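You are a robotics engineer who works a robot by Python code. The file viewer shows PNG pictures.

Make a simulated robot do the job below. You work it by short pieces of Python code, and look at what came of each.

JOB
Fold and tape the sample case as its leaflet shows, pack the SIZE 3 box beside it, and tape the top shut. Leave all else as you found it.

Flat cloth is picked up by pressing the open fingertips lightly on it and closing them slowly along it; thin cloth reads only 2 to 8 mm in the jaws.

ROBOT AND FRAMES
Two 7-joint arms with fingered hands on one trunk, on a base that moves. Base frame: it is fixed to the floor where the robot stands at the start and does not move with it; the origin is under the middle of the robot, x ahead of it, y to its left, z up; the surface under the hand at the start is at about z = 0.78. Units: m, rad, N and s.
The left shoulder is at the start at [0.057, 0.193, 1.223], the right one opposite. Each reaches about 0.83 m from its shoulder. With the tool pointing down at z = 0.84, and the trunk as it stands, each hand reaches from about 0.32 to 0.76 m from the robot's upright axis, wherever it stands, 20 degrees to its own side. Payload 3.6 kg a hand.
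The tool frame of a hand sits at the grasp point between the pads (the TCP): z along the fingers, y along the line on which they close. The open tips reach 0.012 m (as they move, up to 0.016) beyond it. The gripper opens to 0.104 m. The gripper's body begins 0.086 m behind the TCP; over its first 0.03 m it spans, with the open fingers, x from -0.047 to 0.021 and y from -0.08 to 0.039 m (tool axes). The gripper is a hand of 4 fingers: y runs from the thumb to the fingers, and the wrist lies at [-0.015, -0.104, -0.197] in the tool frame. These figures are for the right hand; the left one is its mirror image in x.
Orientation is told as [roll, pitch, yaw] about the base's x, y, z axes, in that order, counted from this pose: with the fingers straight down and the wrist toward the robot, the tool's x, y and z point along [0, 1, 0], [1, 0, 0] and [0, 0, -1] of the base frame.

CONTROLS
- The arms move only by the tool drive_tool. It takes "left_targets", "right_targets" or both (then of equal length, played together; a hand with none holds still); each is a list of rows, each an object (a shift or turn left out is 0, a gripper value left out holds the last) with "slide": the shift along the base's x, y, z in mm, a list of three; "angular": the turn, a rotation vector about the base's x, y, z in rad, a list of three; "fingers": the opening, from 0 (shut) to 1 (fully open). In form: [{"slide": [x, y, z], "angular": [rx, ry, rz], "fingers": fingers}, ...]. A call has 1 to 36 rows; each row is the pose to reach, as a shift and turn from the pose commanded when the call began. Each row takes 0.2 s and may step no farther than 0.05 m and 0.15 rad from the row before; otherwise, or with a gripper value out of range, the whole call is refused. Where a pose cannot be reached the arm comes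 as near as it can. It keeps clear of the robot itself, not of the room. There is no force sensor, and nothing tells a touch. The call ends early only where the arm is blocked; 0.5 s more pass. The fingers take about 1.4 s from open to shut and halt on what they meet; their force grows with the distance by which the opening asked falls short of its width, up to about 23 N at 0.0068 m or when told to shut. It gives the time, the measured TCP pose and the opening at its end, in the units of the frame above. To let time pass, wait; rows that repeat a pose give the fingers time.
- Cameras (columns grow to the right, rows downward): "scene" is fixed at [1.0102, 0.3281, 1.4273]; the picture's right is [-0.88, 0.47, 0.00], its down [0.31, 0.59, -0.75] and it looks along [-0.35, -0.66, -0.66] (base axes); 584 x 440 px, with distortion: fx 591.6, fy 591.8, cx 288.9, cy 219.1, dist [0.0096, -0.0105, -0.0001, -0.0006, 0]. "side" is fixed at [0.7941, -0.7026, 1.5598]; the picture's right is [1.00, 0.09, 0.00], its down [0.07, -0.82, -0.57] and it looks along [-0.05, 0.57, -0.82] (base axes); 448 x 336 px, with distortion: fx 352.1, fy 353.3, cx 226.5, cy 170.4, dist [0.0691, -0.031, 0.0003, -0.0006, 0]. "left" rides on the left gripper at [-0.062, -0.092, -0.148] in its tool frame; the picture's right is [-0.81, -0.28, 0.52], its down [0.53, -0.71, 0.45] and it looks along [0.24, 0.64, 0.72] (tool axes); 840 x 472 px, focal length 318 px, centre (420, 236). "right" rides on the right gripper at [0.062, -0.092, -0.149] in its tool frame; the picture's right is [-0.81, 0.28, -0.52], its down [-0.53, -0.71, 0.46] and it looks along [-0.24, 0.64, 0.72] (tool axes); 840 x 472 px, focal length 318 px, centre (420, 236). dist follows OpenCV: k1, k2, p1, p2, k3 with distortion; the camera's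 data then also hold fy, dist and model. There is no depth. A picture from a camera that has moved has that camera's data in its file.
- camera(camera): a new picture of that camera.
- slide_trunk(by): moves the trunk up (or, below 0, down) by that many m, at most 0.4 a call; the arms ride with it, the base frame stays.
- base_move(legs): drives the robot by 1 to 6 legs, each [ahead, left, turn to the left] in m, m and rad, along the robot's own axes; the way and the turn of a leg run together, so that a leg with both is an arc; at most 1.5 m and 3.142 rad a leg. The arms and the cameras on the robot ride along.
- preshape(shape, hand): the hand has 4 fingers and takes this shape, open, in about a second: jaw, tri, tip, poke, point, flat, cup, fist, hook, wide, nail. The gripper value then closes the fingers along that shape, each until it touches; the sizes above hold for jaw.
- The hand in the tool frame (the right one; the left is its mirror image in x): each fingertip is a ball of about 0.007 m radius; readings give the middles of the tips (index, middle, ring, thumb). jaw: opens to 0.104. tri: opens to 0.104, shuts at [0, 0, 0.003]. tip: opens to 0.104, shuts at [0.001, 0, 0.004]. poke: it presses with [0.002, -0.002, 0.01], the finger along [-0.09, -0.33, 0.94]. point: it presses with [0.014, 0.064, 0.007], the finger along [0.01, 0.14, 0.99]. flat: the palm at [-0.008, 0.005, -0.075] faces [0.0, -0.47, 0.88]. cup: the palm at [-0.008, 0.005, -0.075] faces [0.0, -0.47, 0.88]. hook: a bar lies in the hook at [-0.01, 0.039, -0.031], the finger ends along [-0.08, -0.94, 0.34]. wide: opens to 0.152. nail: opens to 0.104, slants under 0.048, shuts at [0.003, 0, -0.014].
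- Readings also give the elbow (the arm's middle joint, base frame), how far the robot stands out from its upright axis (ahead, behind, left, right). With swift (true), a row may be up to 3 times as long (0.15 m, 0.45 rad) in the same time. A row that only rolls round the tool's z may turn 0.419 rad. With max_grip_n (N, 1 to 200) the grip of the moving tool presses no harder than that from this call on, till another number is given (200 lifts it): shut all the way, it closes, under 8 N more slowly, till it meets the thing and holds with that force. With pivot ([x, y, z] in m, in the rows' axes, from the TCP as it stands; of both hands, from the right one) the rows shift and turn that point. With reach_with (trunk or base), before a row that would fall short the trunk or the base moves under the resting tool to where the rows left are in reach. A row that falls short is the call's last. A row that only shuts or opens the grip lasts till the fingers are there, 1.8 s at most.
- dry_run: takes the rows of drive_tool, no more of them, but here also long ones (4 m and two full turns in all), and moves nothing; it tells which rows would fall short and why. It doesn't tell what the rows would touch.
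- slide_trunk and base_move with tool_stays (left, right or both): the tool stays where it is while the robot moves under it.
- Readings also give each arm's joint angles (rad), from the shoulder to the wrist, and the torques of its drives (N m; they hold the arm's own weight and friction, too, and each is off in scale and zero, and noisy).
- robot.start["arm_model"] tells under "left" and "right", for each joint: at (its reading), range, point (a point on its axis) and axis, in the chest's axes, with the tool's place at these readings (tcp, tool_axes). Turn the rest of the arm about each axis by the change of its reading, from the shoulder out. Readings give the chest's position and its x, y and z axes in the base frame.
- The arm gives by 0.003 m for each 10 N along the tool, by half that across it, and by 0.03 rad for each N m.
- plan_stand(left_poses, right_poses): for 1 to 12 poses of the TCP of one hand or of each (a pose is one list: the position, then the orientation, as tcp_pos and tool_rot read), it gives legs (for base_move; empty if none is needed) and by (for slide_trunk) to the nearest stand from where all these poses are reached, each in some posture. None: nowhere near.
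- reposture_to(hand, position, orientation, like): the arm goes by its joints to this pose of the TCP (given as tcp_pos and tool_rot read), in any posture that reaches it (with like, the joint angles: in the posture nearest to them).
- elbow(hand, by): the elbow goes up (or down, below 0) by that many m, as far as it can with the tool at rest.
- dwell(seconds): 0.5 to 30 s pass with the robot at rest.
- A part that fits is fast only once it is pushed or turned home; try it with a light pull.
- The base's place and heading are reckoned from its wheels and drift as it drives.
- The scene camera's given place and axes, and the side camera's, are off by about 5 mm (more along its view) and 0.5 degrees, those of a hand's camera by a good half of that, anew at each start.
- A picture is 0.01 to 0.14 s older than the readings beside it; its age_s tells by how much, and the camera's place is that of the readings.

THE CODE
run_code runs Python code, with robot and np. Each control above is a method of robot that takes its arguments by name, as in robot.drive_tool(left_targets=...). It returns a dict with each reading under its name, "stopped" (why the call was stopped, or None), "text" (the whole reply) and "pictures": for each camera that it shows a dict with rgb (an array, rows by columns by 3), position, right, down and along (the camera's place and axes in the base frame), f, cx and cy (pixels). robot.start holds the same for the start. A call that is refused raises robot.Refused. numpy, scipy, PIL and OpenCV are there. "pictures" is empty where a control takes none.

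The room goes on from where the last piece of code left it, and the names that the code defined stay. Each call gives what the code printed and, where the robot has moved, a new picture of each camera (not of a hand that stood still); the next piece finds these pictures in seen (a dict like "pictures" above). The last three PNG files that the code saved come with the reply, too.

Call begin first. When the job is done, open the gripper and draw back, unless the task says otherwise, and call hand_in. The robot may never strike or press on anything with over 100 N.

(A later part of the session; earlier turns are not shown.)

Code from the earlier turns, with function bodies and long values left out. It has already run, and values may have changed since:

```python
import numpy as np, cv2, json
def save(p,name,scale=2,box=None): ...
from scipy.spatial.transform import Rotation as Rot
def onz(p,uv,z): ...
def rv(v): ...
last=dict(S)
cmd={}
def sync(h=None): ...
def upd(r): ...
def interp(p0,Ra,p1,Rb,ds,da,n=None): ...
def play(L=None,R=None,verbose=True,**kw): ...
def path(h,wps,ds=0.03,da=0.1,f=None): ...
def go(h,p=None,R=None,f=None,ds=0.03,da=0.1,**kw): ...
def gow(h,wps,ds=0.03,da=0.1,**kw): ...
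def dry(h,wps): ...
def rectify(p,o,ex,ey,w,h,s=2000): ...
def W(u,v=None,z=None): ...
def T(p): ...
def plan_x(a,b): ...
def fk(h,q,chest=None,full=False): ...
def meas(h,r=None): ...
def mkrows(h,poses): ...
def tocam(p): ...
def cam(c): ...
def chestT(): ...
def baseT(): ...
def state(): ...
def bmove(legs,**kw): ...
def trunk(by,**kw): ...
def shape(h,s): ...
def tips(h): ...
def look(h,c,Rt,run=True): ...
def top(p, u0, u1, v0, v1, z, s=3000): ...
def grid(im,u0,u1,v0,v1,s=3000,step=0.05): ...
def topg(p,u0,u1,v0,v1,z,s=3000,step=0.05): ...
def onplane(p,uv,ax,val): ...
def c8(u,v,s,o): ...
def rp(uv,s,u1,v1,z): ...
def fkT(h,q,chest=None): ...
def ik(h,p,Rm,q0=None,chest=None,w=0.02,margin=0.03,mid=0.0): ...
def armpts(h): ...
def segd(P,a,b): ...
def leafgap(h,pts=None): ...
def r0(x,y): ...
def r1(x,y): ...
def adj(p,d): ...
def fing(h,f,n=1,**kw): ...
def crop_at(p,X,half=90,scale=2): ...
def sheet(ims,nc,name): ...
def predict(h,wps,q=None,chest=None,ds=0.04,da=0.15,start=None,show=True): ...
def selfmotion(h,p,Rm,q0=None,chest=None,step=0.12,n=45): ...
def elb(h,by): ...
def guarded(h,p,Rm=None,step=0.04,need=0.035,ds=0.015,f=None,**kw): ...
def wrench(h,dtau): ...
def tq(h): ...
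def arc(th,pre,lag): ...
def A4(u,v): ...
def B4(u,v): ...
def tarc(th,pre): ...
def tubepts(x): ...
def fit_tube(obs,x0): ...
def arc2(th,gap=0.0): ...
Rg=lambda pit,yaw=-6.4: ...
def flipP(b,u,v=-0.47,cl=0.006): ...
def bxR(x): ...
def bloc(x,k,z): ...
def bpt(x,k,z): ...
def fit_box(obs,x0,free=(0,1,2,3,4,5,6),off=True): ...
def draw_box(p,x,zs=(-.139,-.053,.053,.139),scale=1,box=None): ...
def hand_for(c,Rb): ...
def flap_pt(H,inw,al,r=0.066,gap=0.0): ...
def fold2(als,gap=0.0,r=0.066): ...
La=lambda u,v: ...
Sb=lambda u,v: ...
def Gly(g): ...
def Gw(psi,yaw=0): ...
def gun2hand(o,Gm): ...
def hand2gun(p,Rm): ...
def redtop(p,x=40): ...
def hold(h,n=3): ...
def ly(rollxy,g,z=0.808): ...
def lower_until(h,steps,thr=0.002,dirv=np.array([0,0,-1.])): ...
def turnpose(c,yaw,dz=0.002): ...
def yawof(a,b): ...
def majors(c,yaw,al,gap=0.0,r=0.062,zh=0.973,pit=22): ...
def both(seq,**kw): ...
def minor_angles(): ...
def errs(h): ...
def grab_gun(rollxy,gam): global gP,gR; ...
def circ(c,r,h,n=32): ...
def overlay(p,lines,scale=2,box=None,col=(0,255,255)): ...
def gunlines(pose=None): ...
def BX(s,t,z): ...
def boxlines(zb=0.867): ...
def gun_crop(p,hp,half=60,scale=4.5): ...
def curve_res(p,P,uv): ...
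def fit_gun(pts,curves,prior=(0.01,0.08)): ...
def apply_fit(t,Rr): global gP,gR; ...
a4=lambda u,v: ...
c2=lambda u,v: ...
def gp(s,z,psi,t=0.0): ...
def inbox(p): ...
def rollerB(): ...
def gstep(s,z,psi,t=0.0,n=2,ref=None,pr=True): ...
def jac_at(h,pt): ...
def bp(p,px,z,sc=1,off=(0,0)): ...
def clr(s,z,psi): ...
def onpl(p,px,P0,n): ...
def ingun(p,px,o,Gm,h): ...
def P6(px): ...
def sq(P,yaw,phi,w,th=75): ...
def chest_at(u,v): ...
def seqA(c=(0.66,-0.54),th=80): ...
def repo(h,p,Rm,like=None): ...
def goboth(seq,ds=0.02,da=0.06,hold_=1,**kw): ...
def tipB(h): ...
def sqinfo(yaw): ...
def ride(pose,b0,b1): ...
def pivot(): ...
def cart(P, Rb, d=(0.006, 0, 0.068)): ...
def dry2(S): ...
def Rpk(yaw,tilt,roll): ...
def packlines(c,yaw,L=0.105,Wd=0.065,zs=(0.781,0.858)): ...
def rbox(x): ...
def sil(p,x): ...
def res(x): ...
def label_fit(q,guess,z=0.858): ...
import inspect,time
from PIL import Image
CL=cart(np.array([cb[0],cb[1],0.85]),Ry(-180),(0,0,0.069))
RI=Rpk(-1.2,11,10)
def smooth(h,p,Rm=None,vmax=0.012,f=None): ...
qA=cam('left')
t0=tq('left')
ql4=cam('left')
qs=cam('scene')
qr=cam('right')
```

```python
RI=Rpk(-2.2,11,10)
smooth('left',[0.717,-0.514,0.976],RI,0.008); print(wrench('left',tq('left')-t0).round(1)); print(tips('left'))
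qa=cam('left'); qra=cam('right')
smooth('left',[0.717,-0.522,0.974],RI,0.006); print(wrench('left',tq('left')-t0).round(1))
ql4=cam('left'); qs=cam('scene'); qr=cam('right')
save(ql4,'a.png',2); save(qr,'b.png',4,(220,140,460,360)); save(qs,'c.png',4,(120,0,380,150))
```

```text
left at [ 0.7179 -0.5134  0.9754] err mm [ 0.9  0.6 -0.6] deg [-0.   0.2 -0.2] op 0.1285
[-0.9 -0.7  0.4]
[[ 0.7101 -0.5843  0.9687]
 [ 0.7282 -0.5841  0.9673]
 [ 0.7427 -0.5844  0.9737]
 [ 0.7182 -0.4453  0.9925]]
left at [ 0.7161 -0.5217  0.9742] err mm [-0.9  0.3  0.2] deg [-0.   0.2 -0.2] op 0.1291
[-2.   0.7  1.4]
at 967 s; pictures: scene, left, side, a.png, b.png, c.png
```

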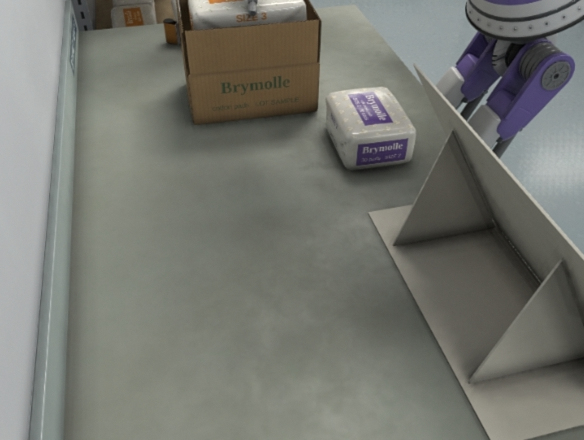

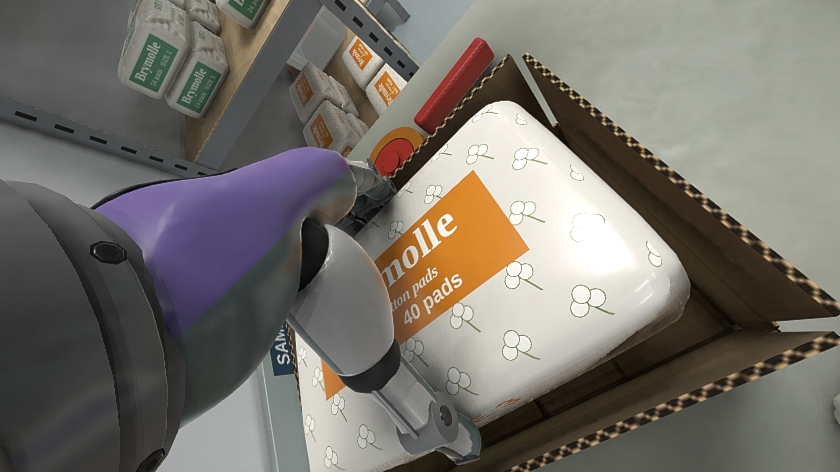

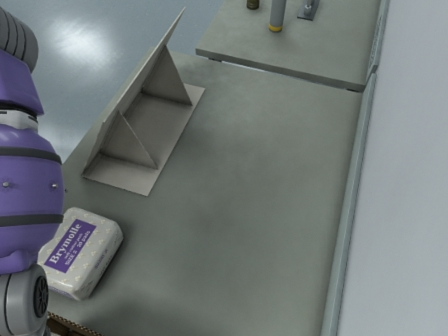

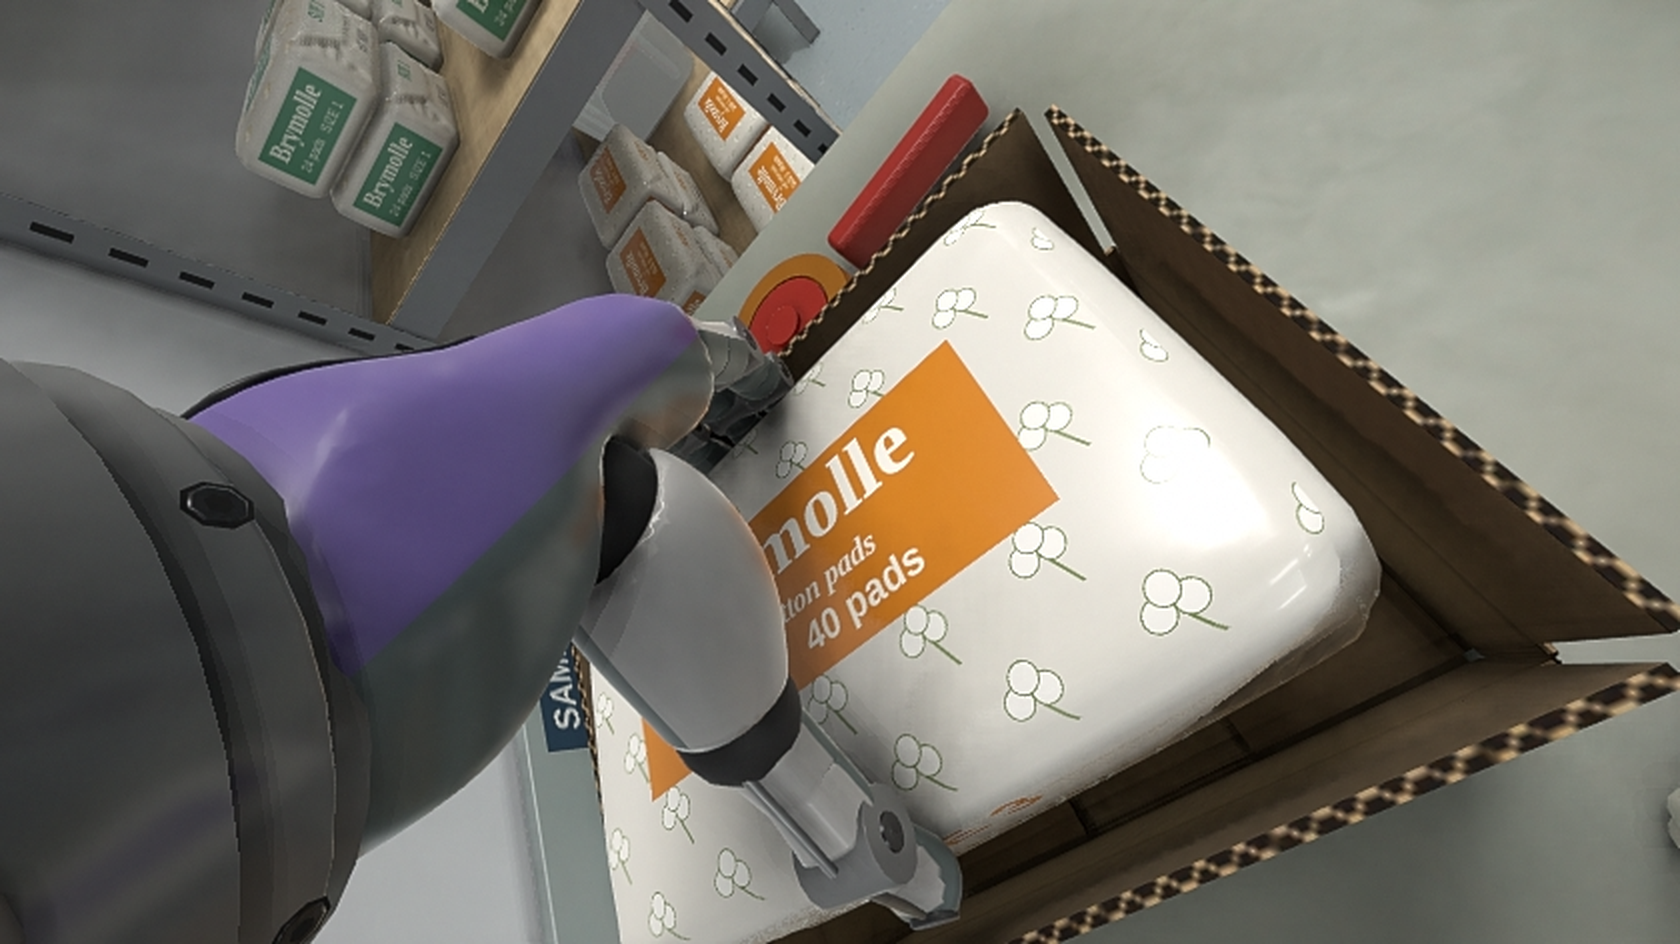

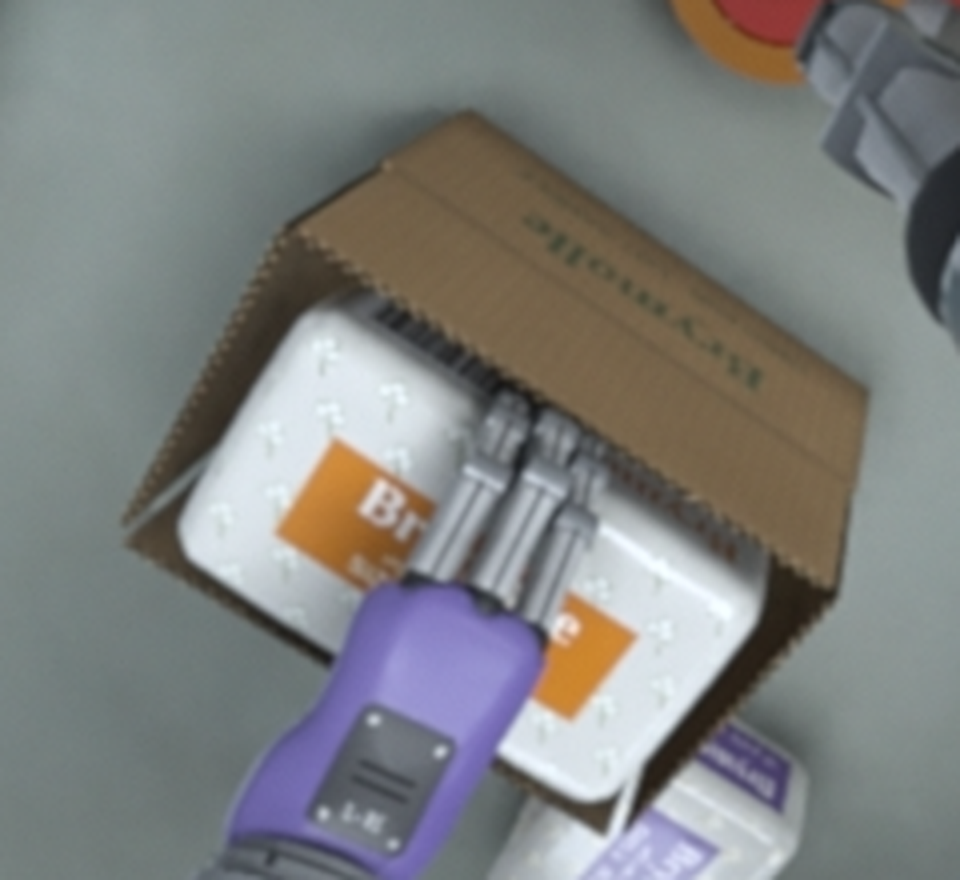

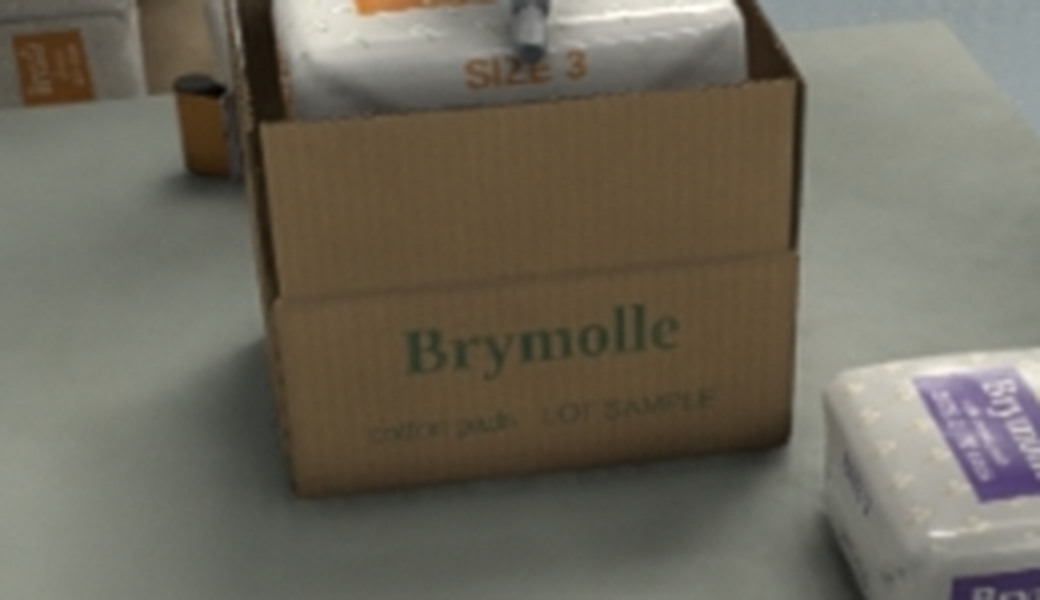

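```python
for v,z in[(-0.517,0.962),(-0.516,0.950),(-0.515,0.935),(-0.515,0.915)]:
    smooth('left',[0.717,v,z],RI,0.007); F=wrench('left',tq('left')-t0); print(F.round(1))
    if F[2]>5 or F[2]<-3: break
ql4=cam('left'); qs=cam('scene'); qr=cam('right')
save(ql4,'a.png',2); save(qr,'b.png',4,(220,140,460,360)); save(qs,'c.png',4,(120,0,380,150))
```

```text
left at [ 0.7166 -0.5167  0.9611] err mm [-0.4  0.3 -0.9] deg [-0.   0.2 -0.2] op 0.1291
[-2.3  1.5  2.8]
left at [ 0.7165 -0.5136  0.9489] err mm [-0.5  2.4 -1.1] deg [-0.   0.2 -0.2] op 0.1291
[-1.4 -0.1  1.4]
left at [ 0.7163 -0.5144  0.9362] err mm [-0.7  0.6  1.2] deg [-0.2  0.3 -0.2] op 0.1291
[-1.6  1.9  1.7]
left at [ 0.7162 -0.514   0.9152] err mm [-0.8  1.   0.2] deg [-0.2  0.3 -0. ] op 0.1291
[-2.5  1.5  2.2]
at 972 s; pictures: scene, left, side, a.png, b.png, c.png
```

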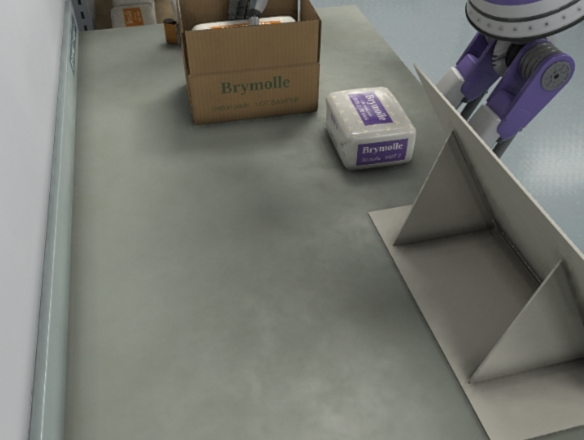

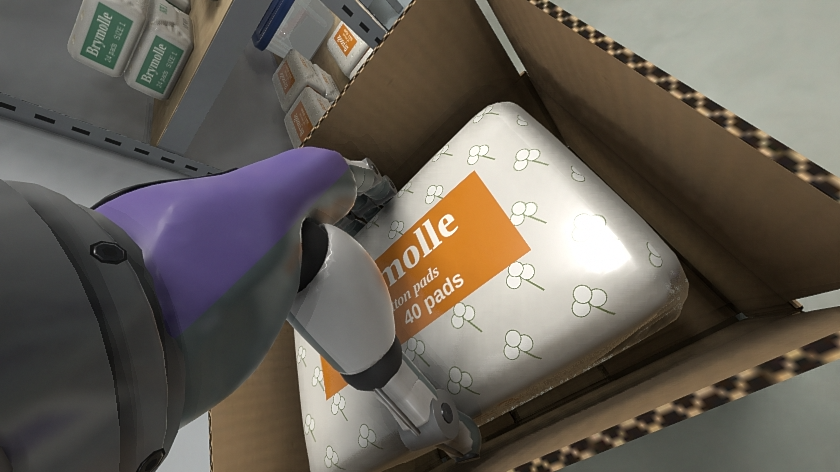

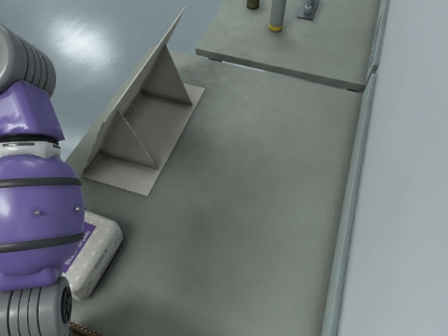

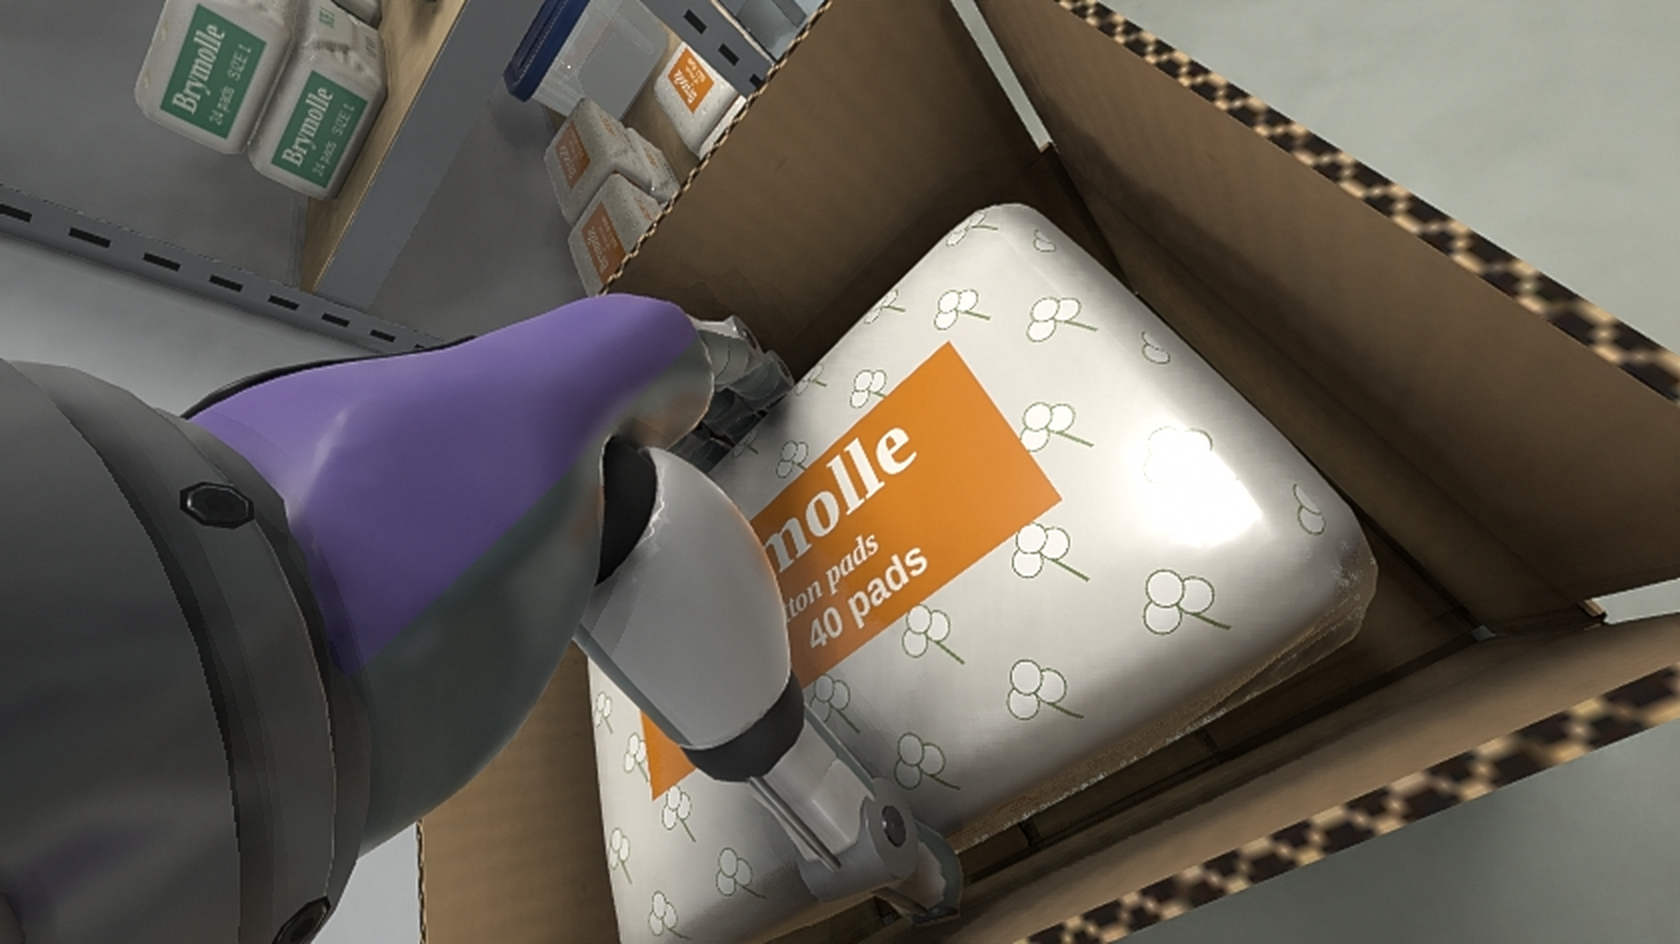

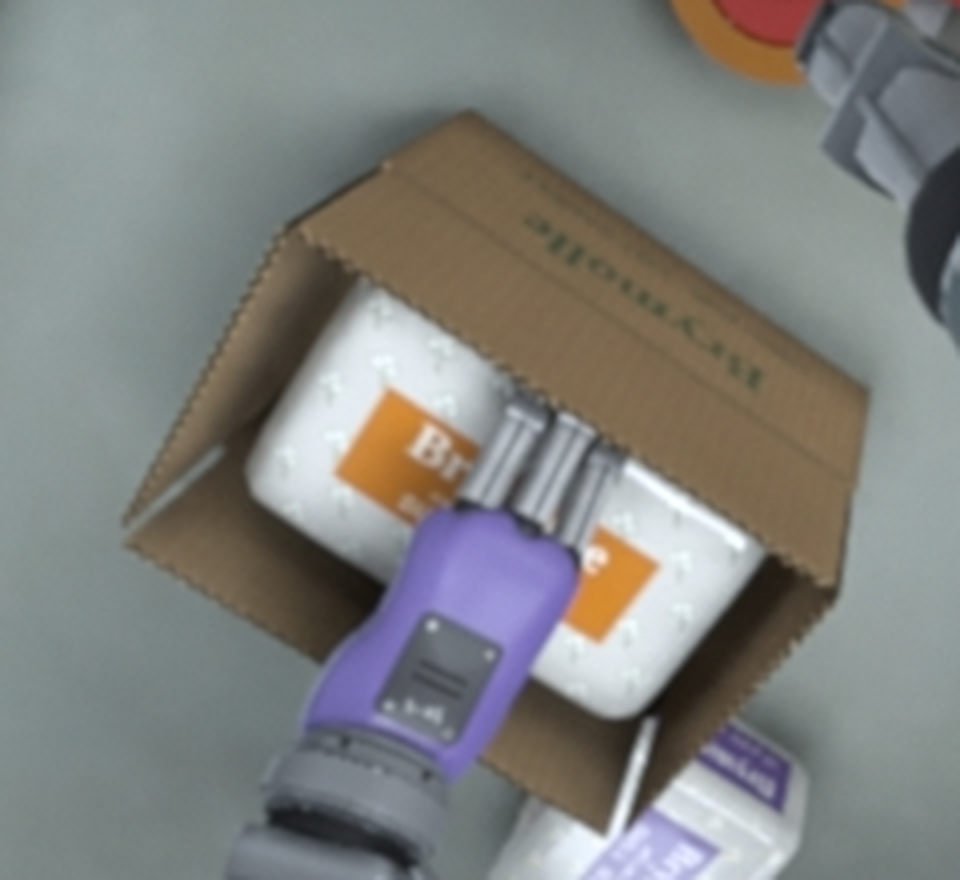

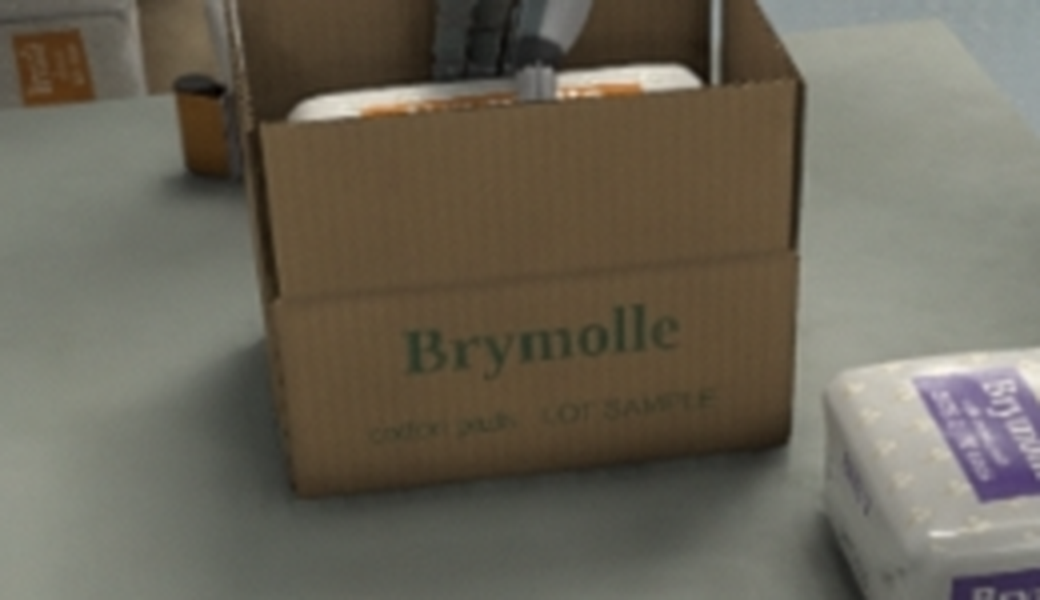

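```python
t0=tq('left')
smooth('left',[0.717,-0.516,0.875],RI,0.007); print(wrench('left',tq('left')-t0).round(1))
t0=tq('left')
for z in(0.868,0.862,0.857,0.853,0.849):
    go('left',[0.717,-0.516,z],ds=0.004); F=wrench('left',tq('left')-t0); print(F.round(1))
    if F[2]>4 or F[2]<-3.5: break
ql4=cam('left'); qs=cam('scene'); qr=cam('right')
save(ql4,'a.png',2); save(qr,'b.png',4,(220,140,460,360)); save(qs,'c.png',4,(120,0,380,150))
```

```text
left at [ 0.7175 -0.5143  0.8748] err mm [ 0.5  1.7 -0.2] deg [-0.1  0.3 -0.2] op 0.1292
[-1.2  0.8  1.8]
left at [ 0.7164 -0.5153  0.8688] err mm [-0.6  0.7  0.8] deg [-0.1  0.3 -0.2] op 0.1292
[-1.   0.6  0.7]
left at [ 0.7151 -0.5142  0.8638] err mm [-1.9  1.8  1.8] deg [-0.1  0.3 -0.2] op 0.1292
[-0.7 -0.7  0.7]
left at [ 0.7168 -0.5161  0.8584] err mm [-0.2 -0.1  1.4] deg [-0.1  0.3 -0.2] op 0.1292
[-0.5  0.5  0.8]
left at [ 0.7164 -0.515   0.8543] err mm [-0.6  1.   1.3] deg [-0.2  0.2 -0.2] op 0.1292
[-0.6  0.5 -1.5]
left at [ 0.7175 -0.5144  0.8527] err mm [0.5 1.6 3.7] deg [-0.6  0.1 -0.2] op 0.1292
[ 0.7 -1.8 -7.7]
at 978 s; pictures: scene, left, side, a.png, b.png, c.png
```

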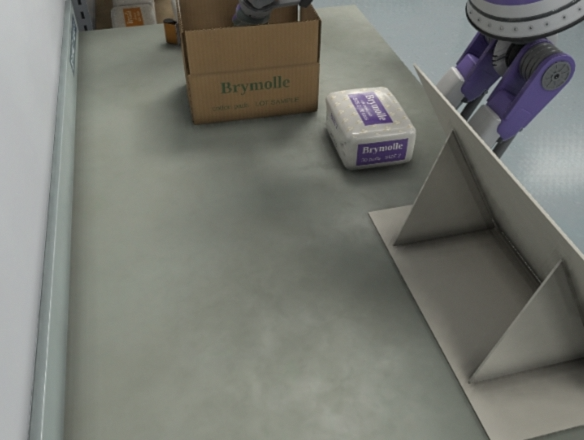

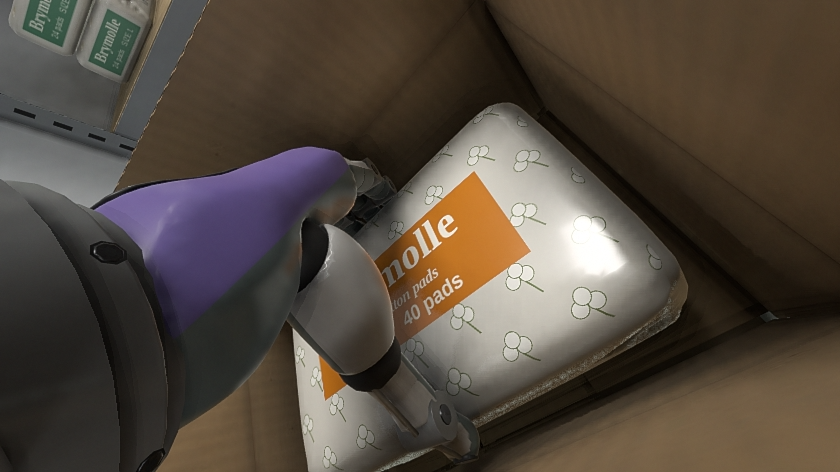

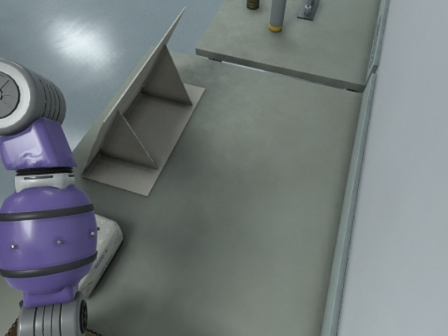

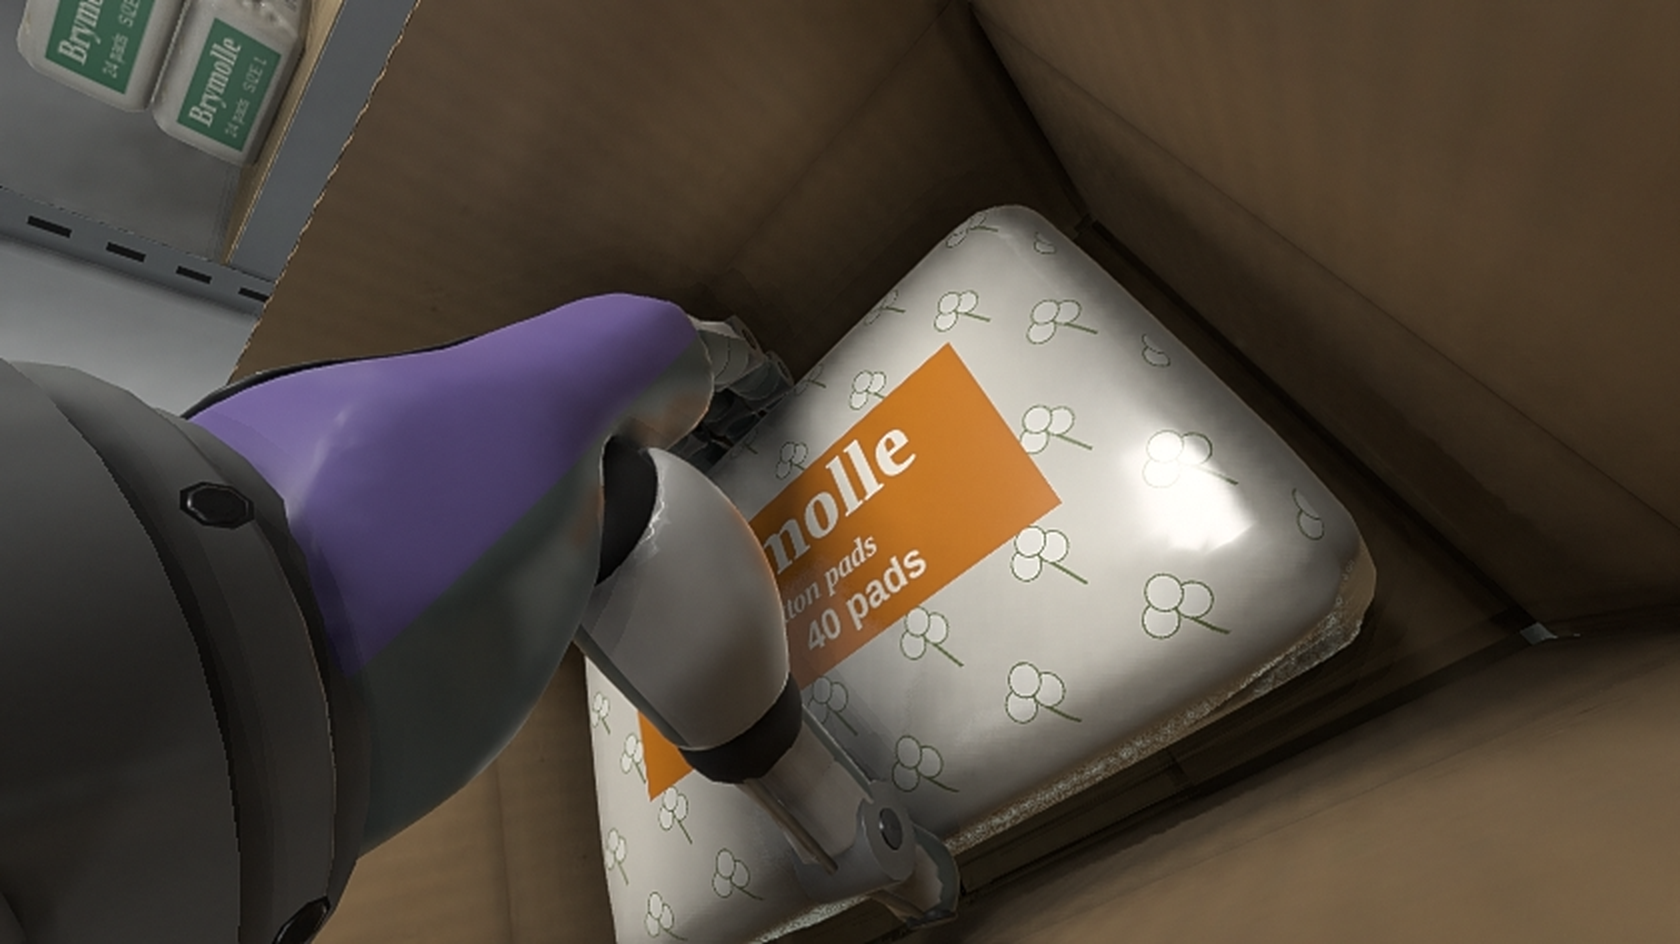

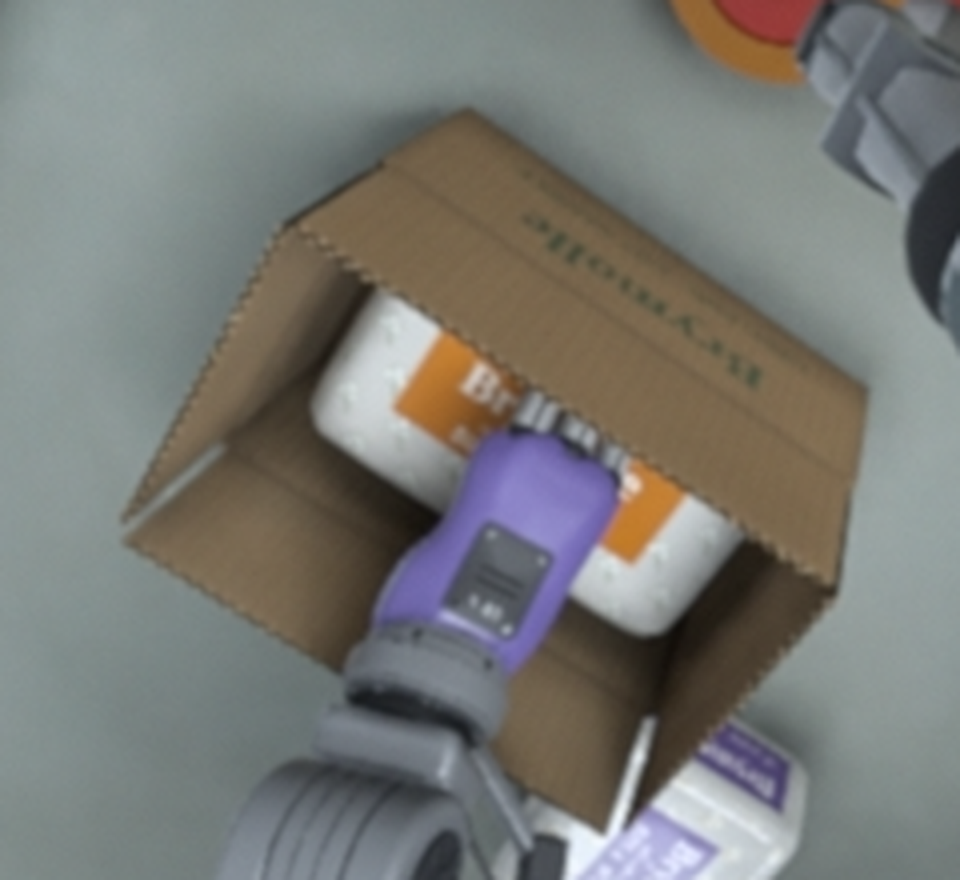

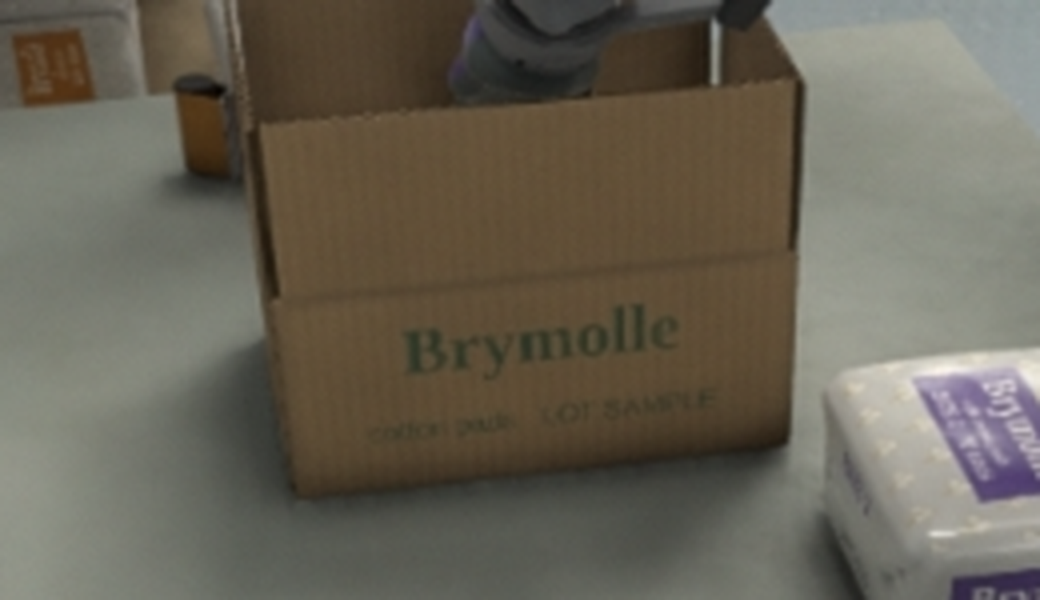

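```python
go('left',[0.717,-0.515,0.852],Rpk(-2.2,11,8.5),ds=0.004,da=0.01)
fing('left',0.895,n=5); print(last['left_opening'],wrench('left',tq('left')-t0).round(1))
qa=cam('left')
smooth('left',[0.717,-0.514,0.872],RI,0.005); print(wrench('left',tq('left')-t0).round(1))
ql4=cam('left'); qs=cam('scene'); qr=cam('right')
sheet([qa['rgb'],ql4['rgb']],2,'a.png'); save(qr,'b.png',4,(220,140,460,360)); save(qs,'c.png',4,(120,0,380,150))
```

```text
left at [ 0.7159 -0.5142  0.8519] err mm [-1.1  0.8 -0.1] deg [ 0.1 -0.2  0.1] op 0.1292
0.1388 [-0.8 -0.4 -2.6]
left at [ 0.7166 -0.512   0.8738] err mm [-0.4  2.   1.8] deg [-0.2  0.1 -0.1] op 0.1355
[-0.4 -0.4 -3.4]
at 983 s; pictures: scene, left, side, a.png, b.png, c.png
```

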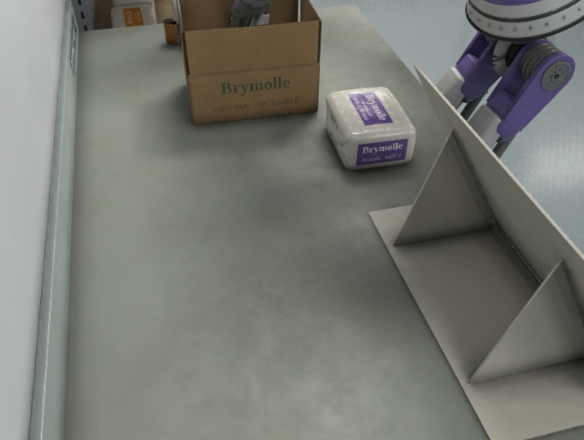

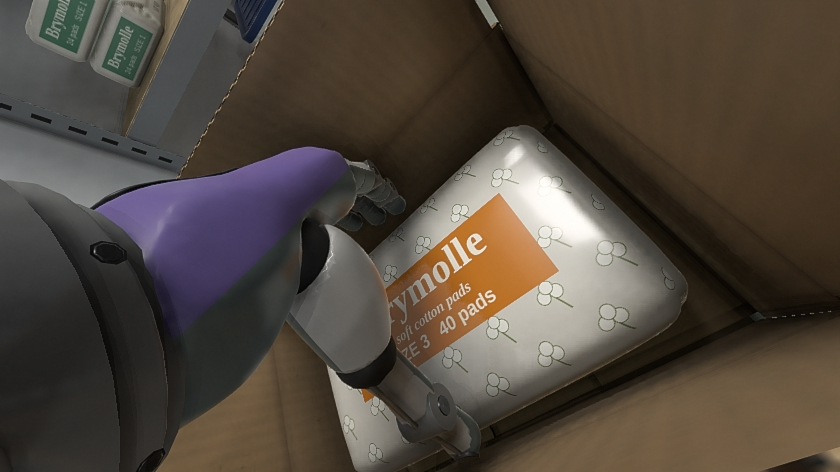

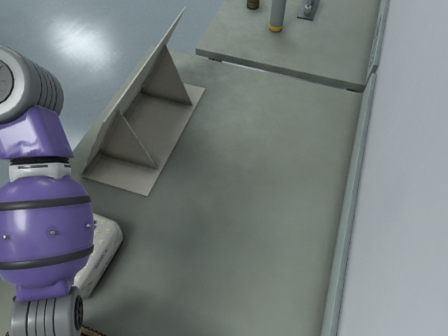

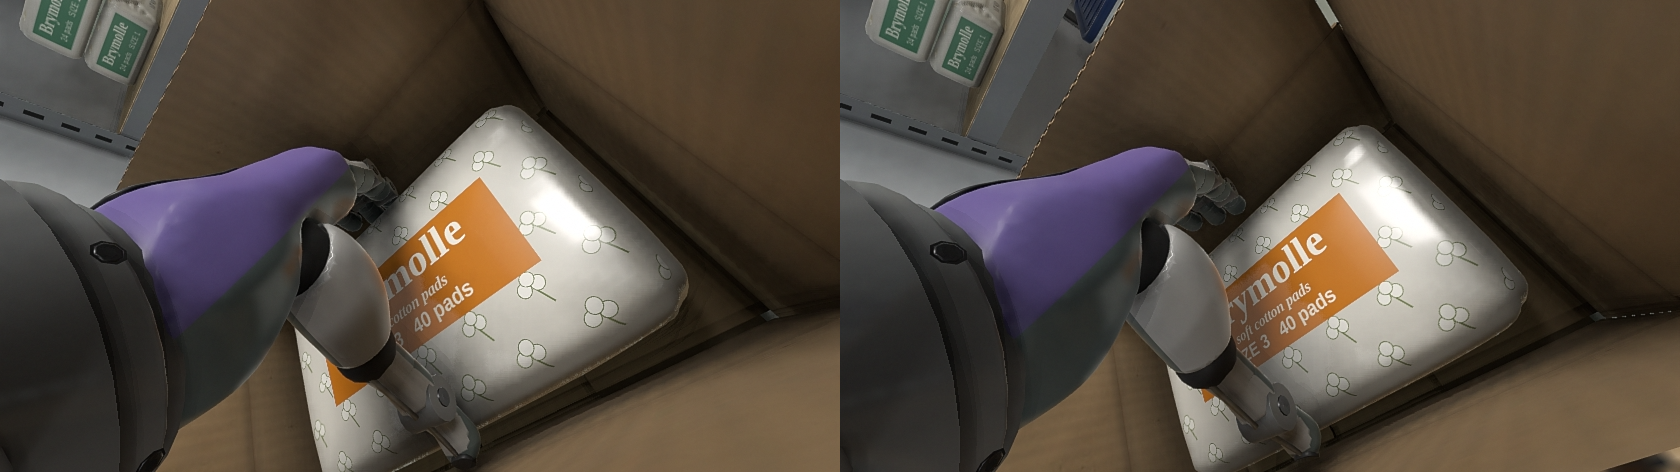

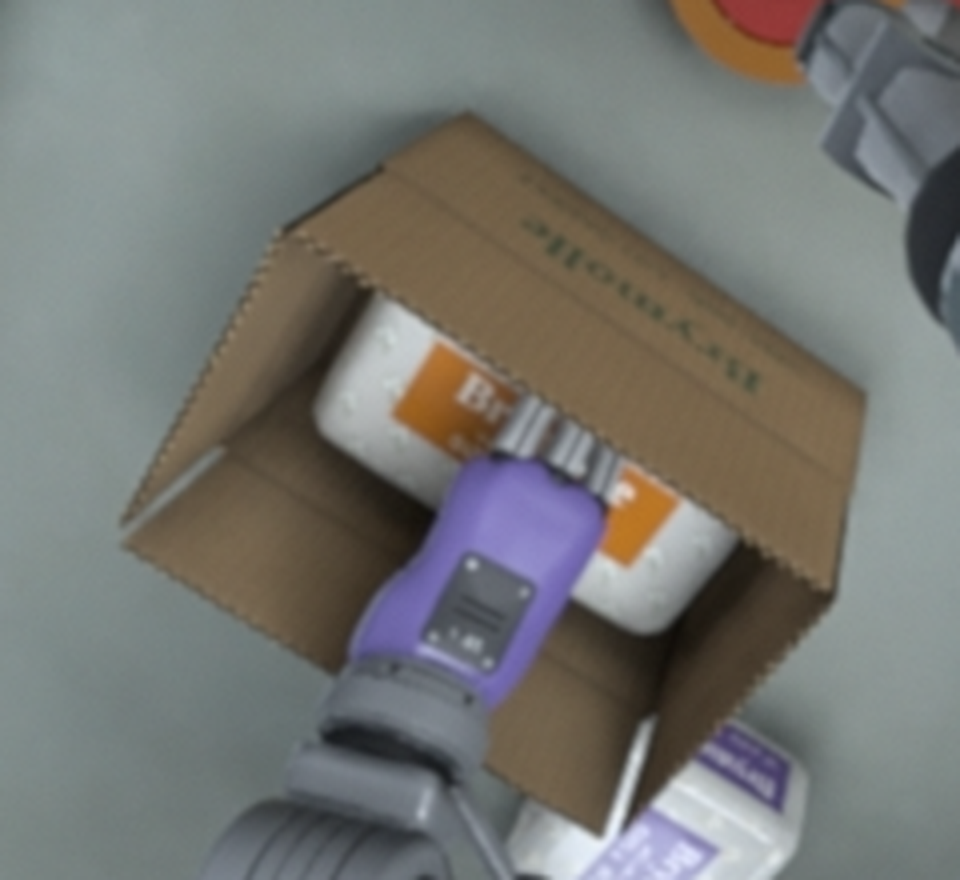

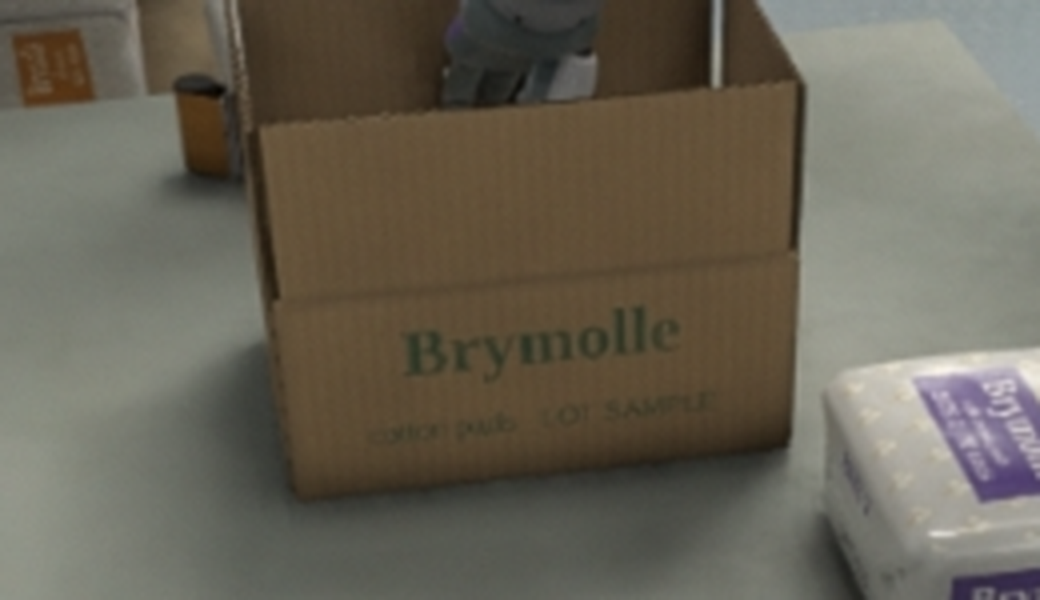

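```python
smooth('left',[0.717,-0.514,0.90],RI,0.008)
fing('left',0.6,n=3)
smooth('left',[0.73,-0.514,1.04],RI,0.025)
go('left',[0.76,-0.55,1.07],Rpk(-2.2,11,10))
ql4=cam('left'); qs=cam('scene'); qr=cam('right')
Image.fromarray(overlay(ql4,CL,2)).save('a.png'); save(qs,'c.png',4,(120,0,380,150))
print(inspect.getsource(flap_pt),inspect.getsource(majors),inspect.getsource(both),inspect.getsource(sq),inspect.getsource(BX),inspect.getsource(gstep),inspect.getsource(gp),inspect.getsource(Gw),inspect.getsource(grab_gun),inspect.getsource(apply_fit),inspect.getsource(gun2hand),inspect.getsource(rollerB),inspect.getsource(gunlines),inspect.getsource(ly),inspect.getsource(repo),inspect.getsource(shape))
```

```text
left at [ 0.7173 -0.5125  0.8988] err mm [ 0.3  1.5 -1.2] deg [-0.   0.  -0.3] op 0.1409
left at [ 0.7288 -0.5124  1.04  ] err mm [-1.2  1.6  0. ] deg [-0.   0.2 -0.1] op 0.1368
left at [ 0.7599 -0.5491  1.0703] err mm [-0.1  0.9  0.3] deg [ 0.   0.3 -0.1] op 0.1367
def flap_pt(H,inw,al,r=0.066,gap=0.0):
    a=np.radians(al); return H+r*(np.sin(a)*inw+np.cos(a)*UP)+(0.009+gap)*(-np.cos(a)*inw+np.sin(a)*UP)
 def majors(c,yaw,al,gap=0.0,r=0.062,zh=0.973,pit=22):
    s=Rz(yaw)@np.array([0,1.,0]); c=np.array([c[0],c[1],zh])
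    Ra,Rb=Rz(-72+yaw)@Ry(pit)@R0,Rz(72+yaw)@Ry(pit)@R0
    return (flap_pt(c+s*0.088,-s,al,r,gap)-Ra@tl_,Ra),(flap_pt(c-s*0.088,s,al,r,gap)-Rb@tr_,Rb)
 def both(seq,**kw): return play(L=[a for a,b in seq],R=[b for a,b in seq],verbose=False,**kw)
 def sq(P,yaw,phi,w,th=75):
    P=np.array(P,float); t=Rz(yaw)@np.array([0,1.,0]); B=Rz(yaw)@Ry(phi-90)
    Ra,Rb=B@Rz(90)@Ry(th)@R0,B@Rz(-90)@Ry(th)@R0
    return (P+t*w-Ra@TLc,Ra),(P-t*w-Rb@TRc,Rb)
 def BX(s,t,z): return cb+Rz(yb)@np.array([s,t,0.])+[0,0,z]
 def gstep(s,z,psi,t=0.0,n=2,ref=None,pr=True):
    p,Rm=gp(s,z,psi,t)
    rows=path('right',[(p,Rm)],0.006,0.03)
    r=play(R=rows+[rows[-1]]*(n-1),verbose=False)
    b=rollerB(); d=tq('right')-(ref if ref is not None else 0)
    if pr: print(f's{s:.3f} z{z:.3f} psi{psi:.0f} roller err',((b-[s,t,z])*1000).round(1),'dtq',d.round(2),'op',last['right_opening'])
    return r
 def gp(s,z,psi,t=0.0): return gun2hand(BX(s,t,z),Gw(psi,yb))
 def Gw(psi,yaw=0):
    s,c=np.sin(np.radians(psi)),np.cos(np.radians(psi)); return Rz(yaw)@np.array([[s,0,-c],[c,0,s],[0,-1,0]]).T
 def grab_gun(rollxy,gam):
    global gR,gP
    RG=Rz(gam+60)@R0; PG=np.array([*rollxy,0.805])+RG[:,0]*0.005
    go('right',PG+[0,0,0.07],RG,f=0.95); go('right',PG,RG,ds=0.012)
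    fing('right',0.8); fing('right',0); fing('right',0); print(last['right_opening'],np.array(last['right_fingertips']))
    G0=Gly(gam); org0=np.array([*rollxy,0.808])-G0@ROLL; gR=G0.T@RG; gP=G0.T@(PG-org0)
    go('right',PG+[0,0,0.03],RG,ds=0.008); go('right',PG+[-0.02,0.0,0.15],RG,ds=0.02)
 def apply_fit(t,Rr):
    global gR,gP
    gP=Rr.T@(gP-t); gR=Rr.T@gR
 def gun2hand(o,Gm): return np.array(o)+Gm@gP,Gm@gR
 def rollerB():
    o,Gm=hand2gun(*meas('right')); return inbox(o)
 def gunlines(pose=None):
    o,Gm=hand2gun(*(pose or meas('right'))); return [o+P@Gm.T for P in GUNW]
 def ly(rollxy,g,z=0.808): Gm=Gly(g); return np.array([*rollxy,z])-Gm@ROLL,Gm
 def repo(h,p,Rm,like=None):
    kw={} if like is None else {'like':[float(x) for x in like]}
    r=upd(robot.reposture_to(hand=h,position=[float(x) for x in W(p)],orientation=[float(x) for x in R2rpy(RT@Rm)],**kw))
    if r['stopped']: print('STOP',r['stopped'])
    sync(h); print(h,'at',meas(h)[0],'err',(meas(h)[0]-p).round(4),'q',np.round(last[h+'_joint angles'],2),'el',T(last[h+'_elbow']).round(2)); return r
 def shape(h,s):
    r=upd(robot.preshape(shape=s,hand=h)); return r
at 994 s; pictures: scene, left, side, a.png, c.png
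```

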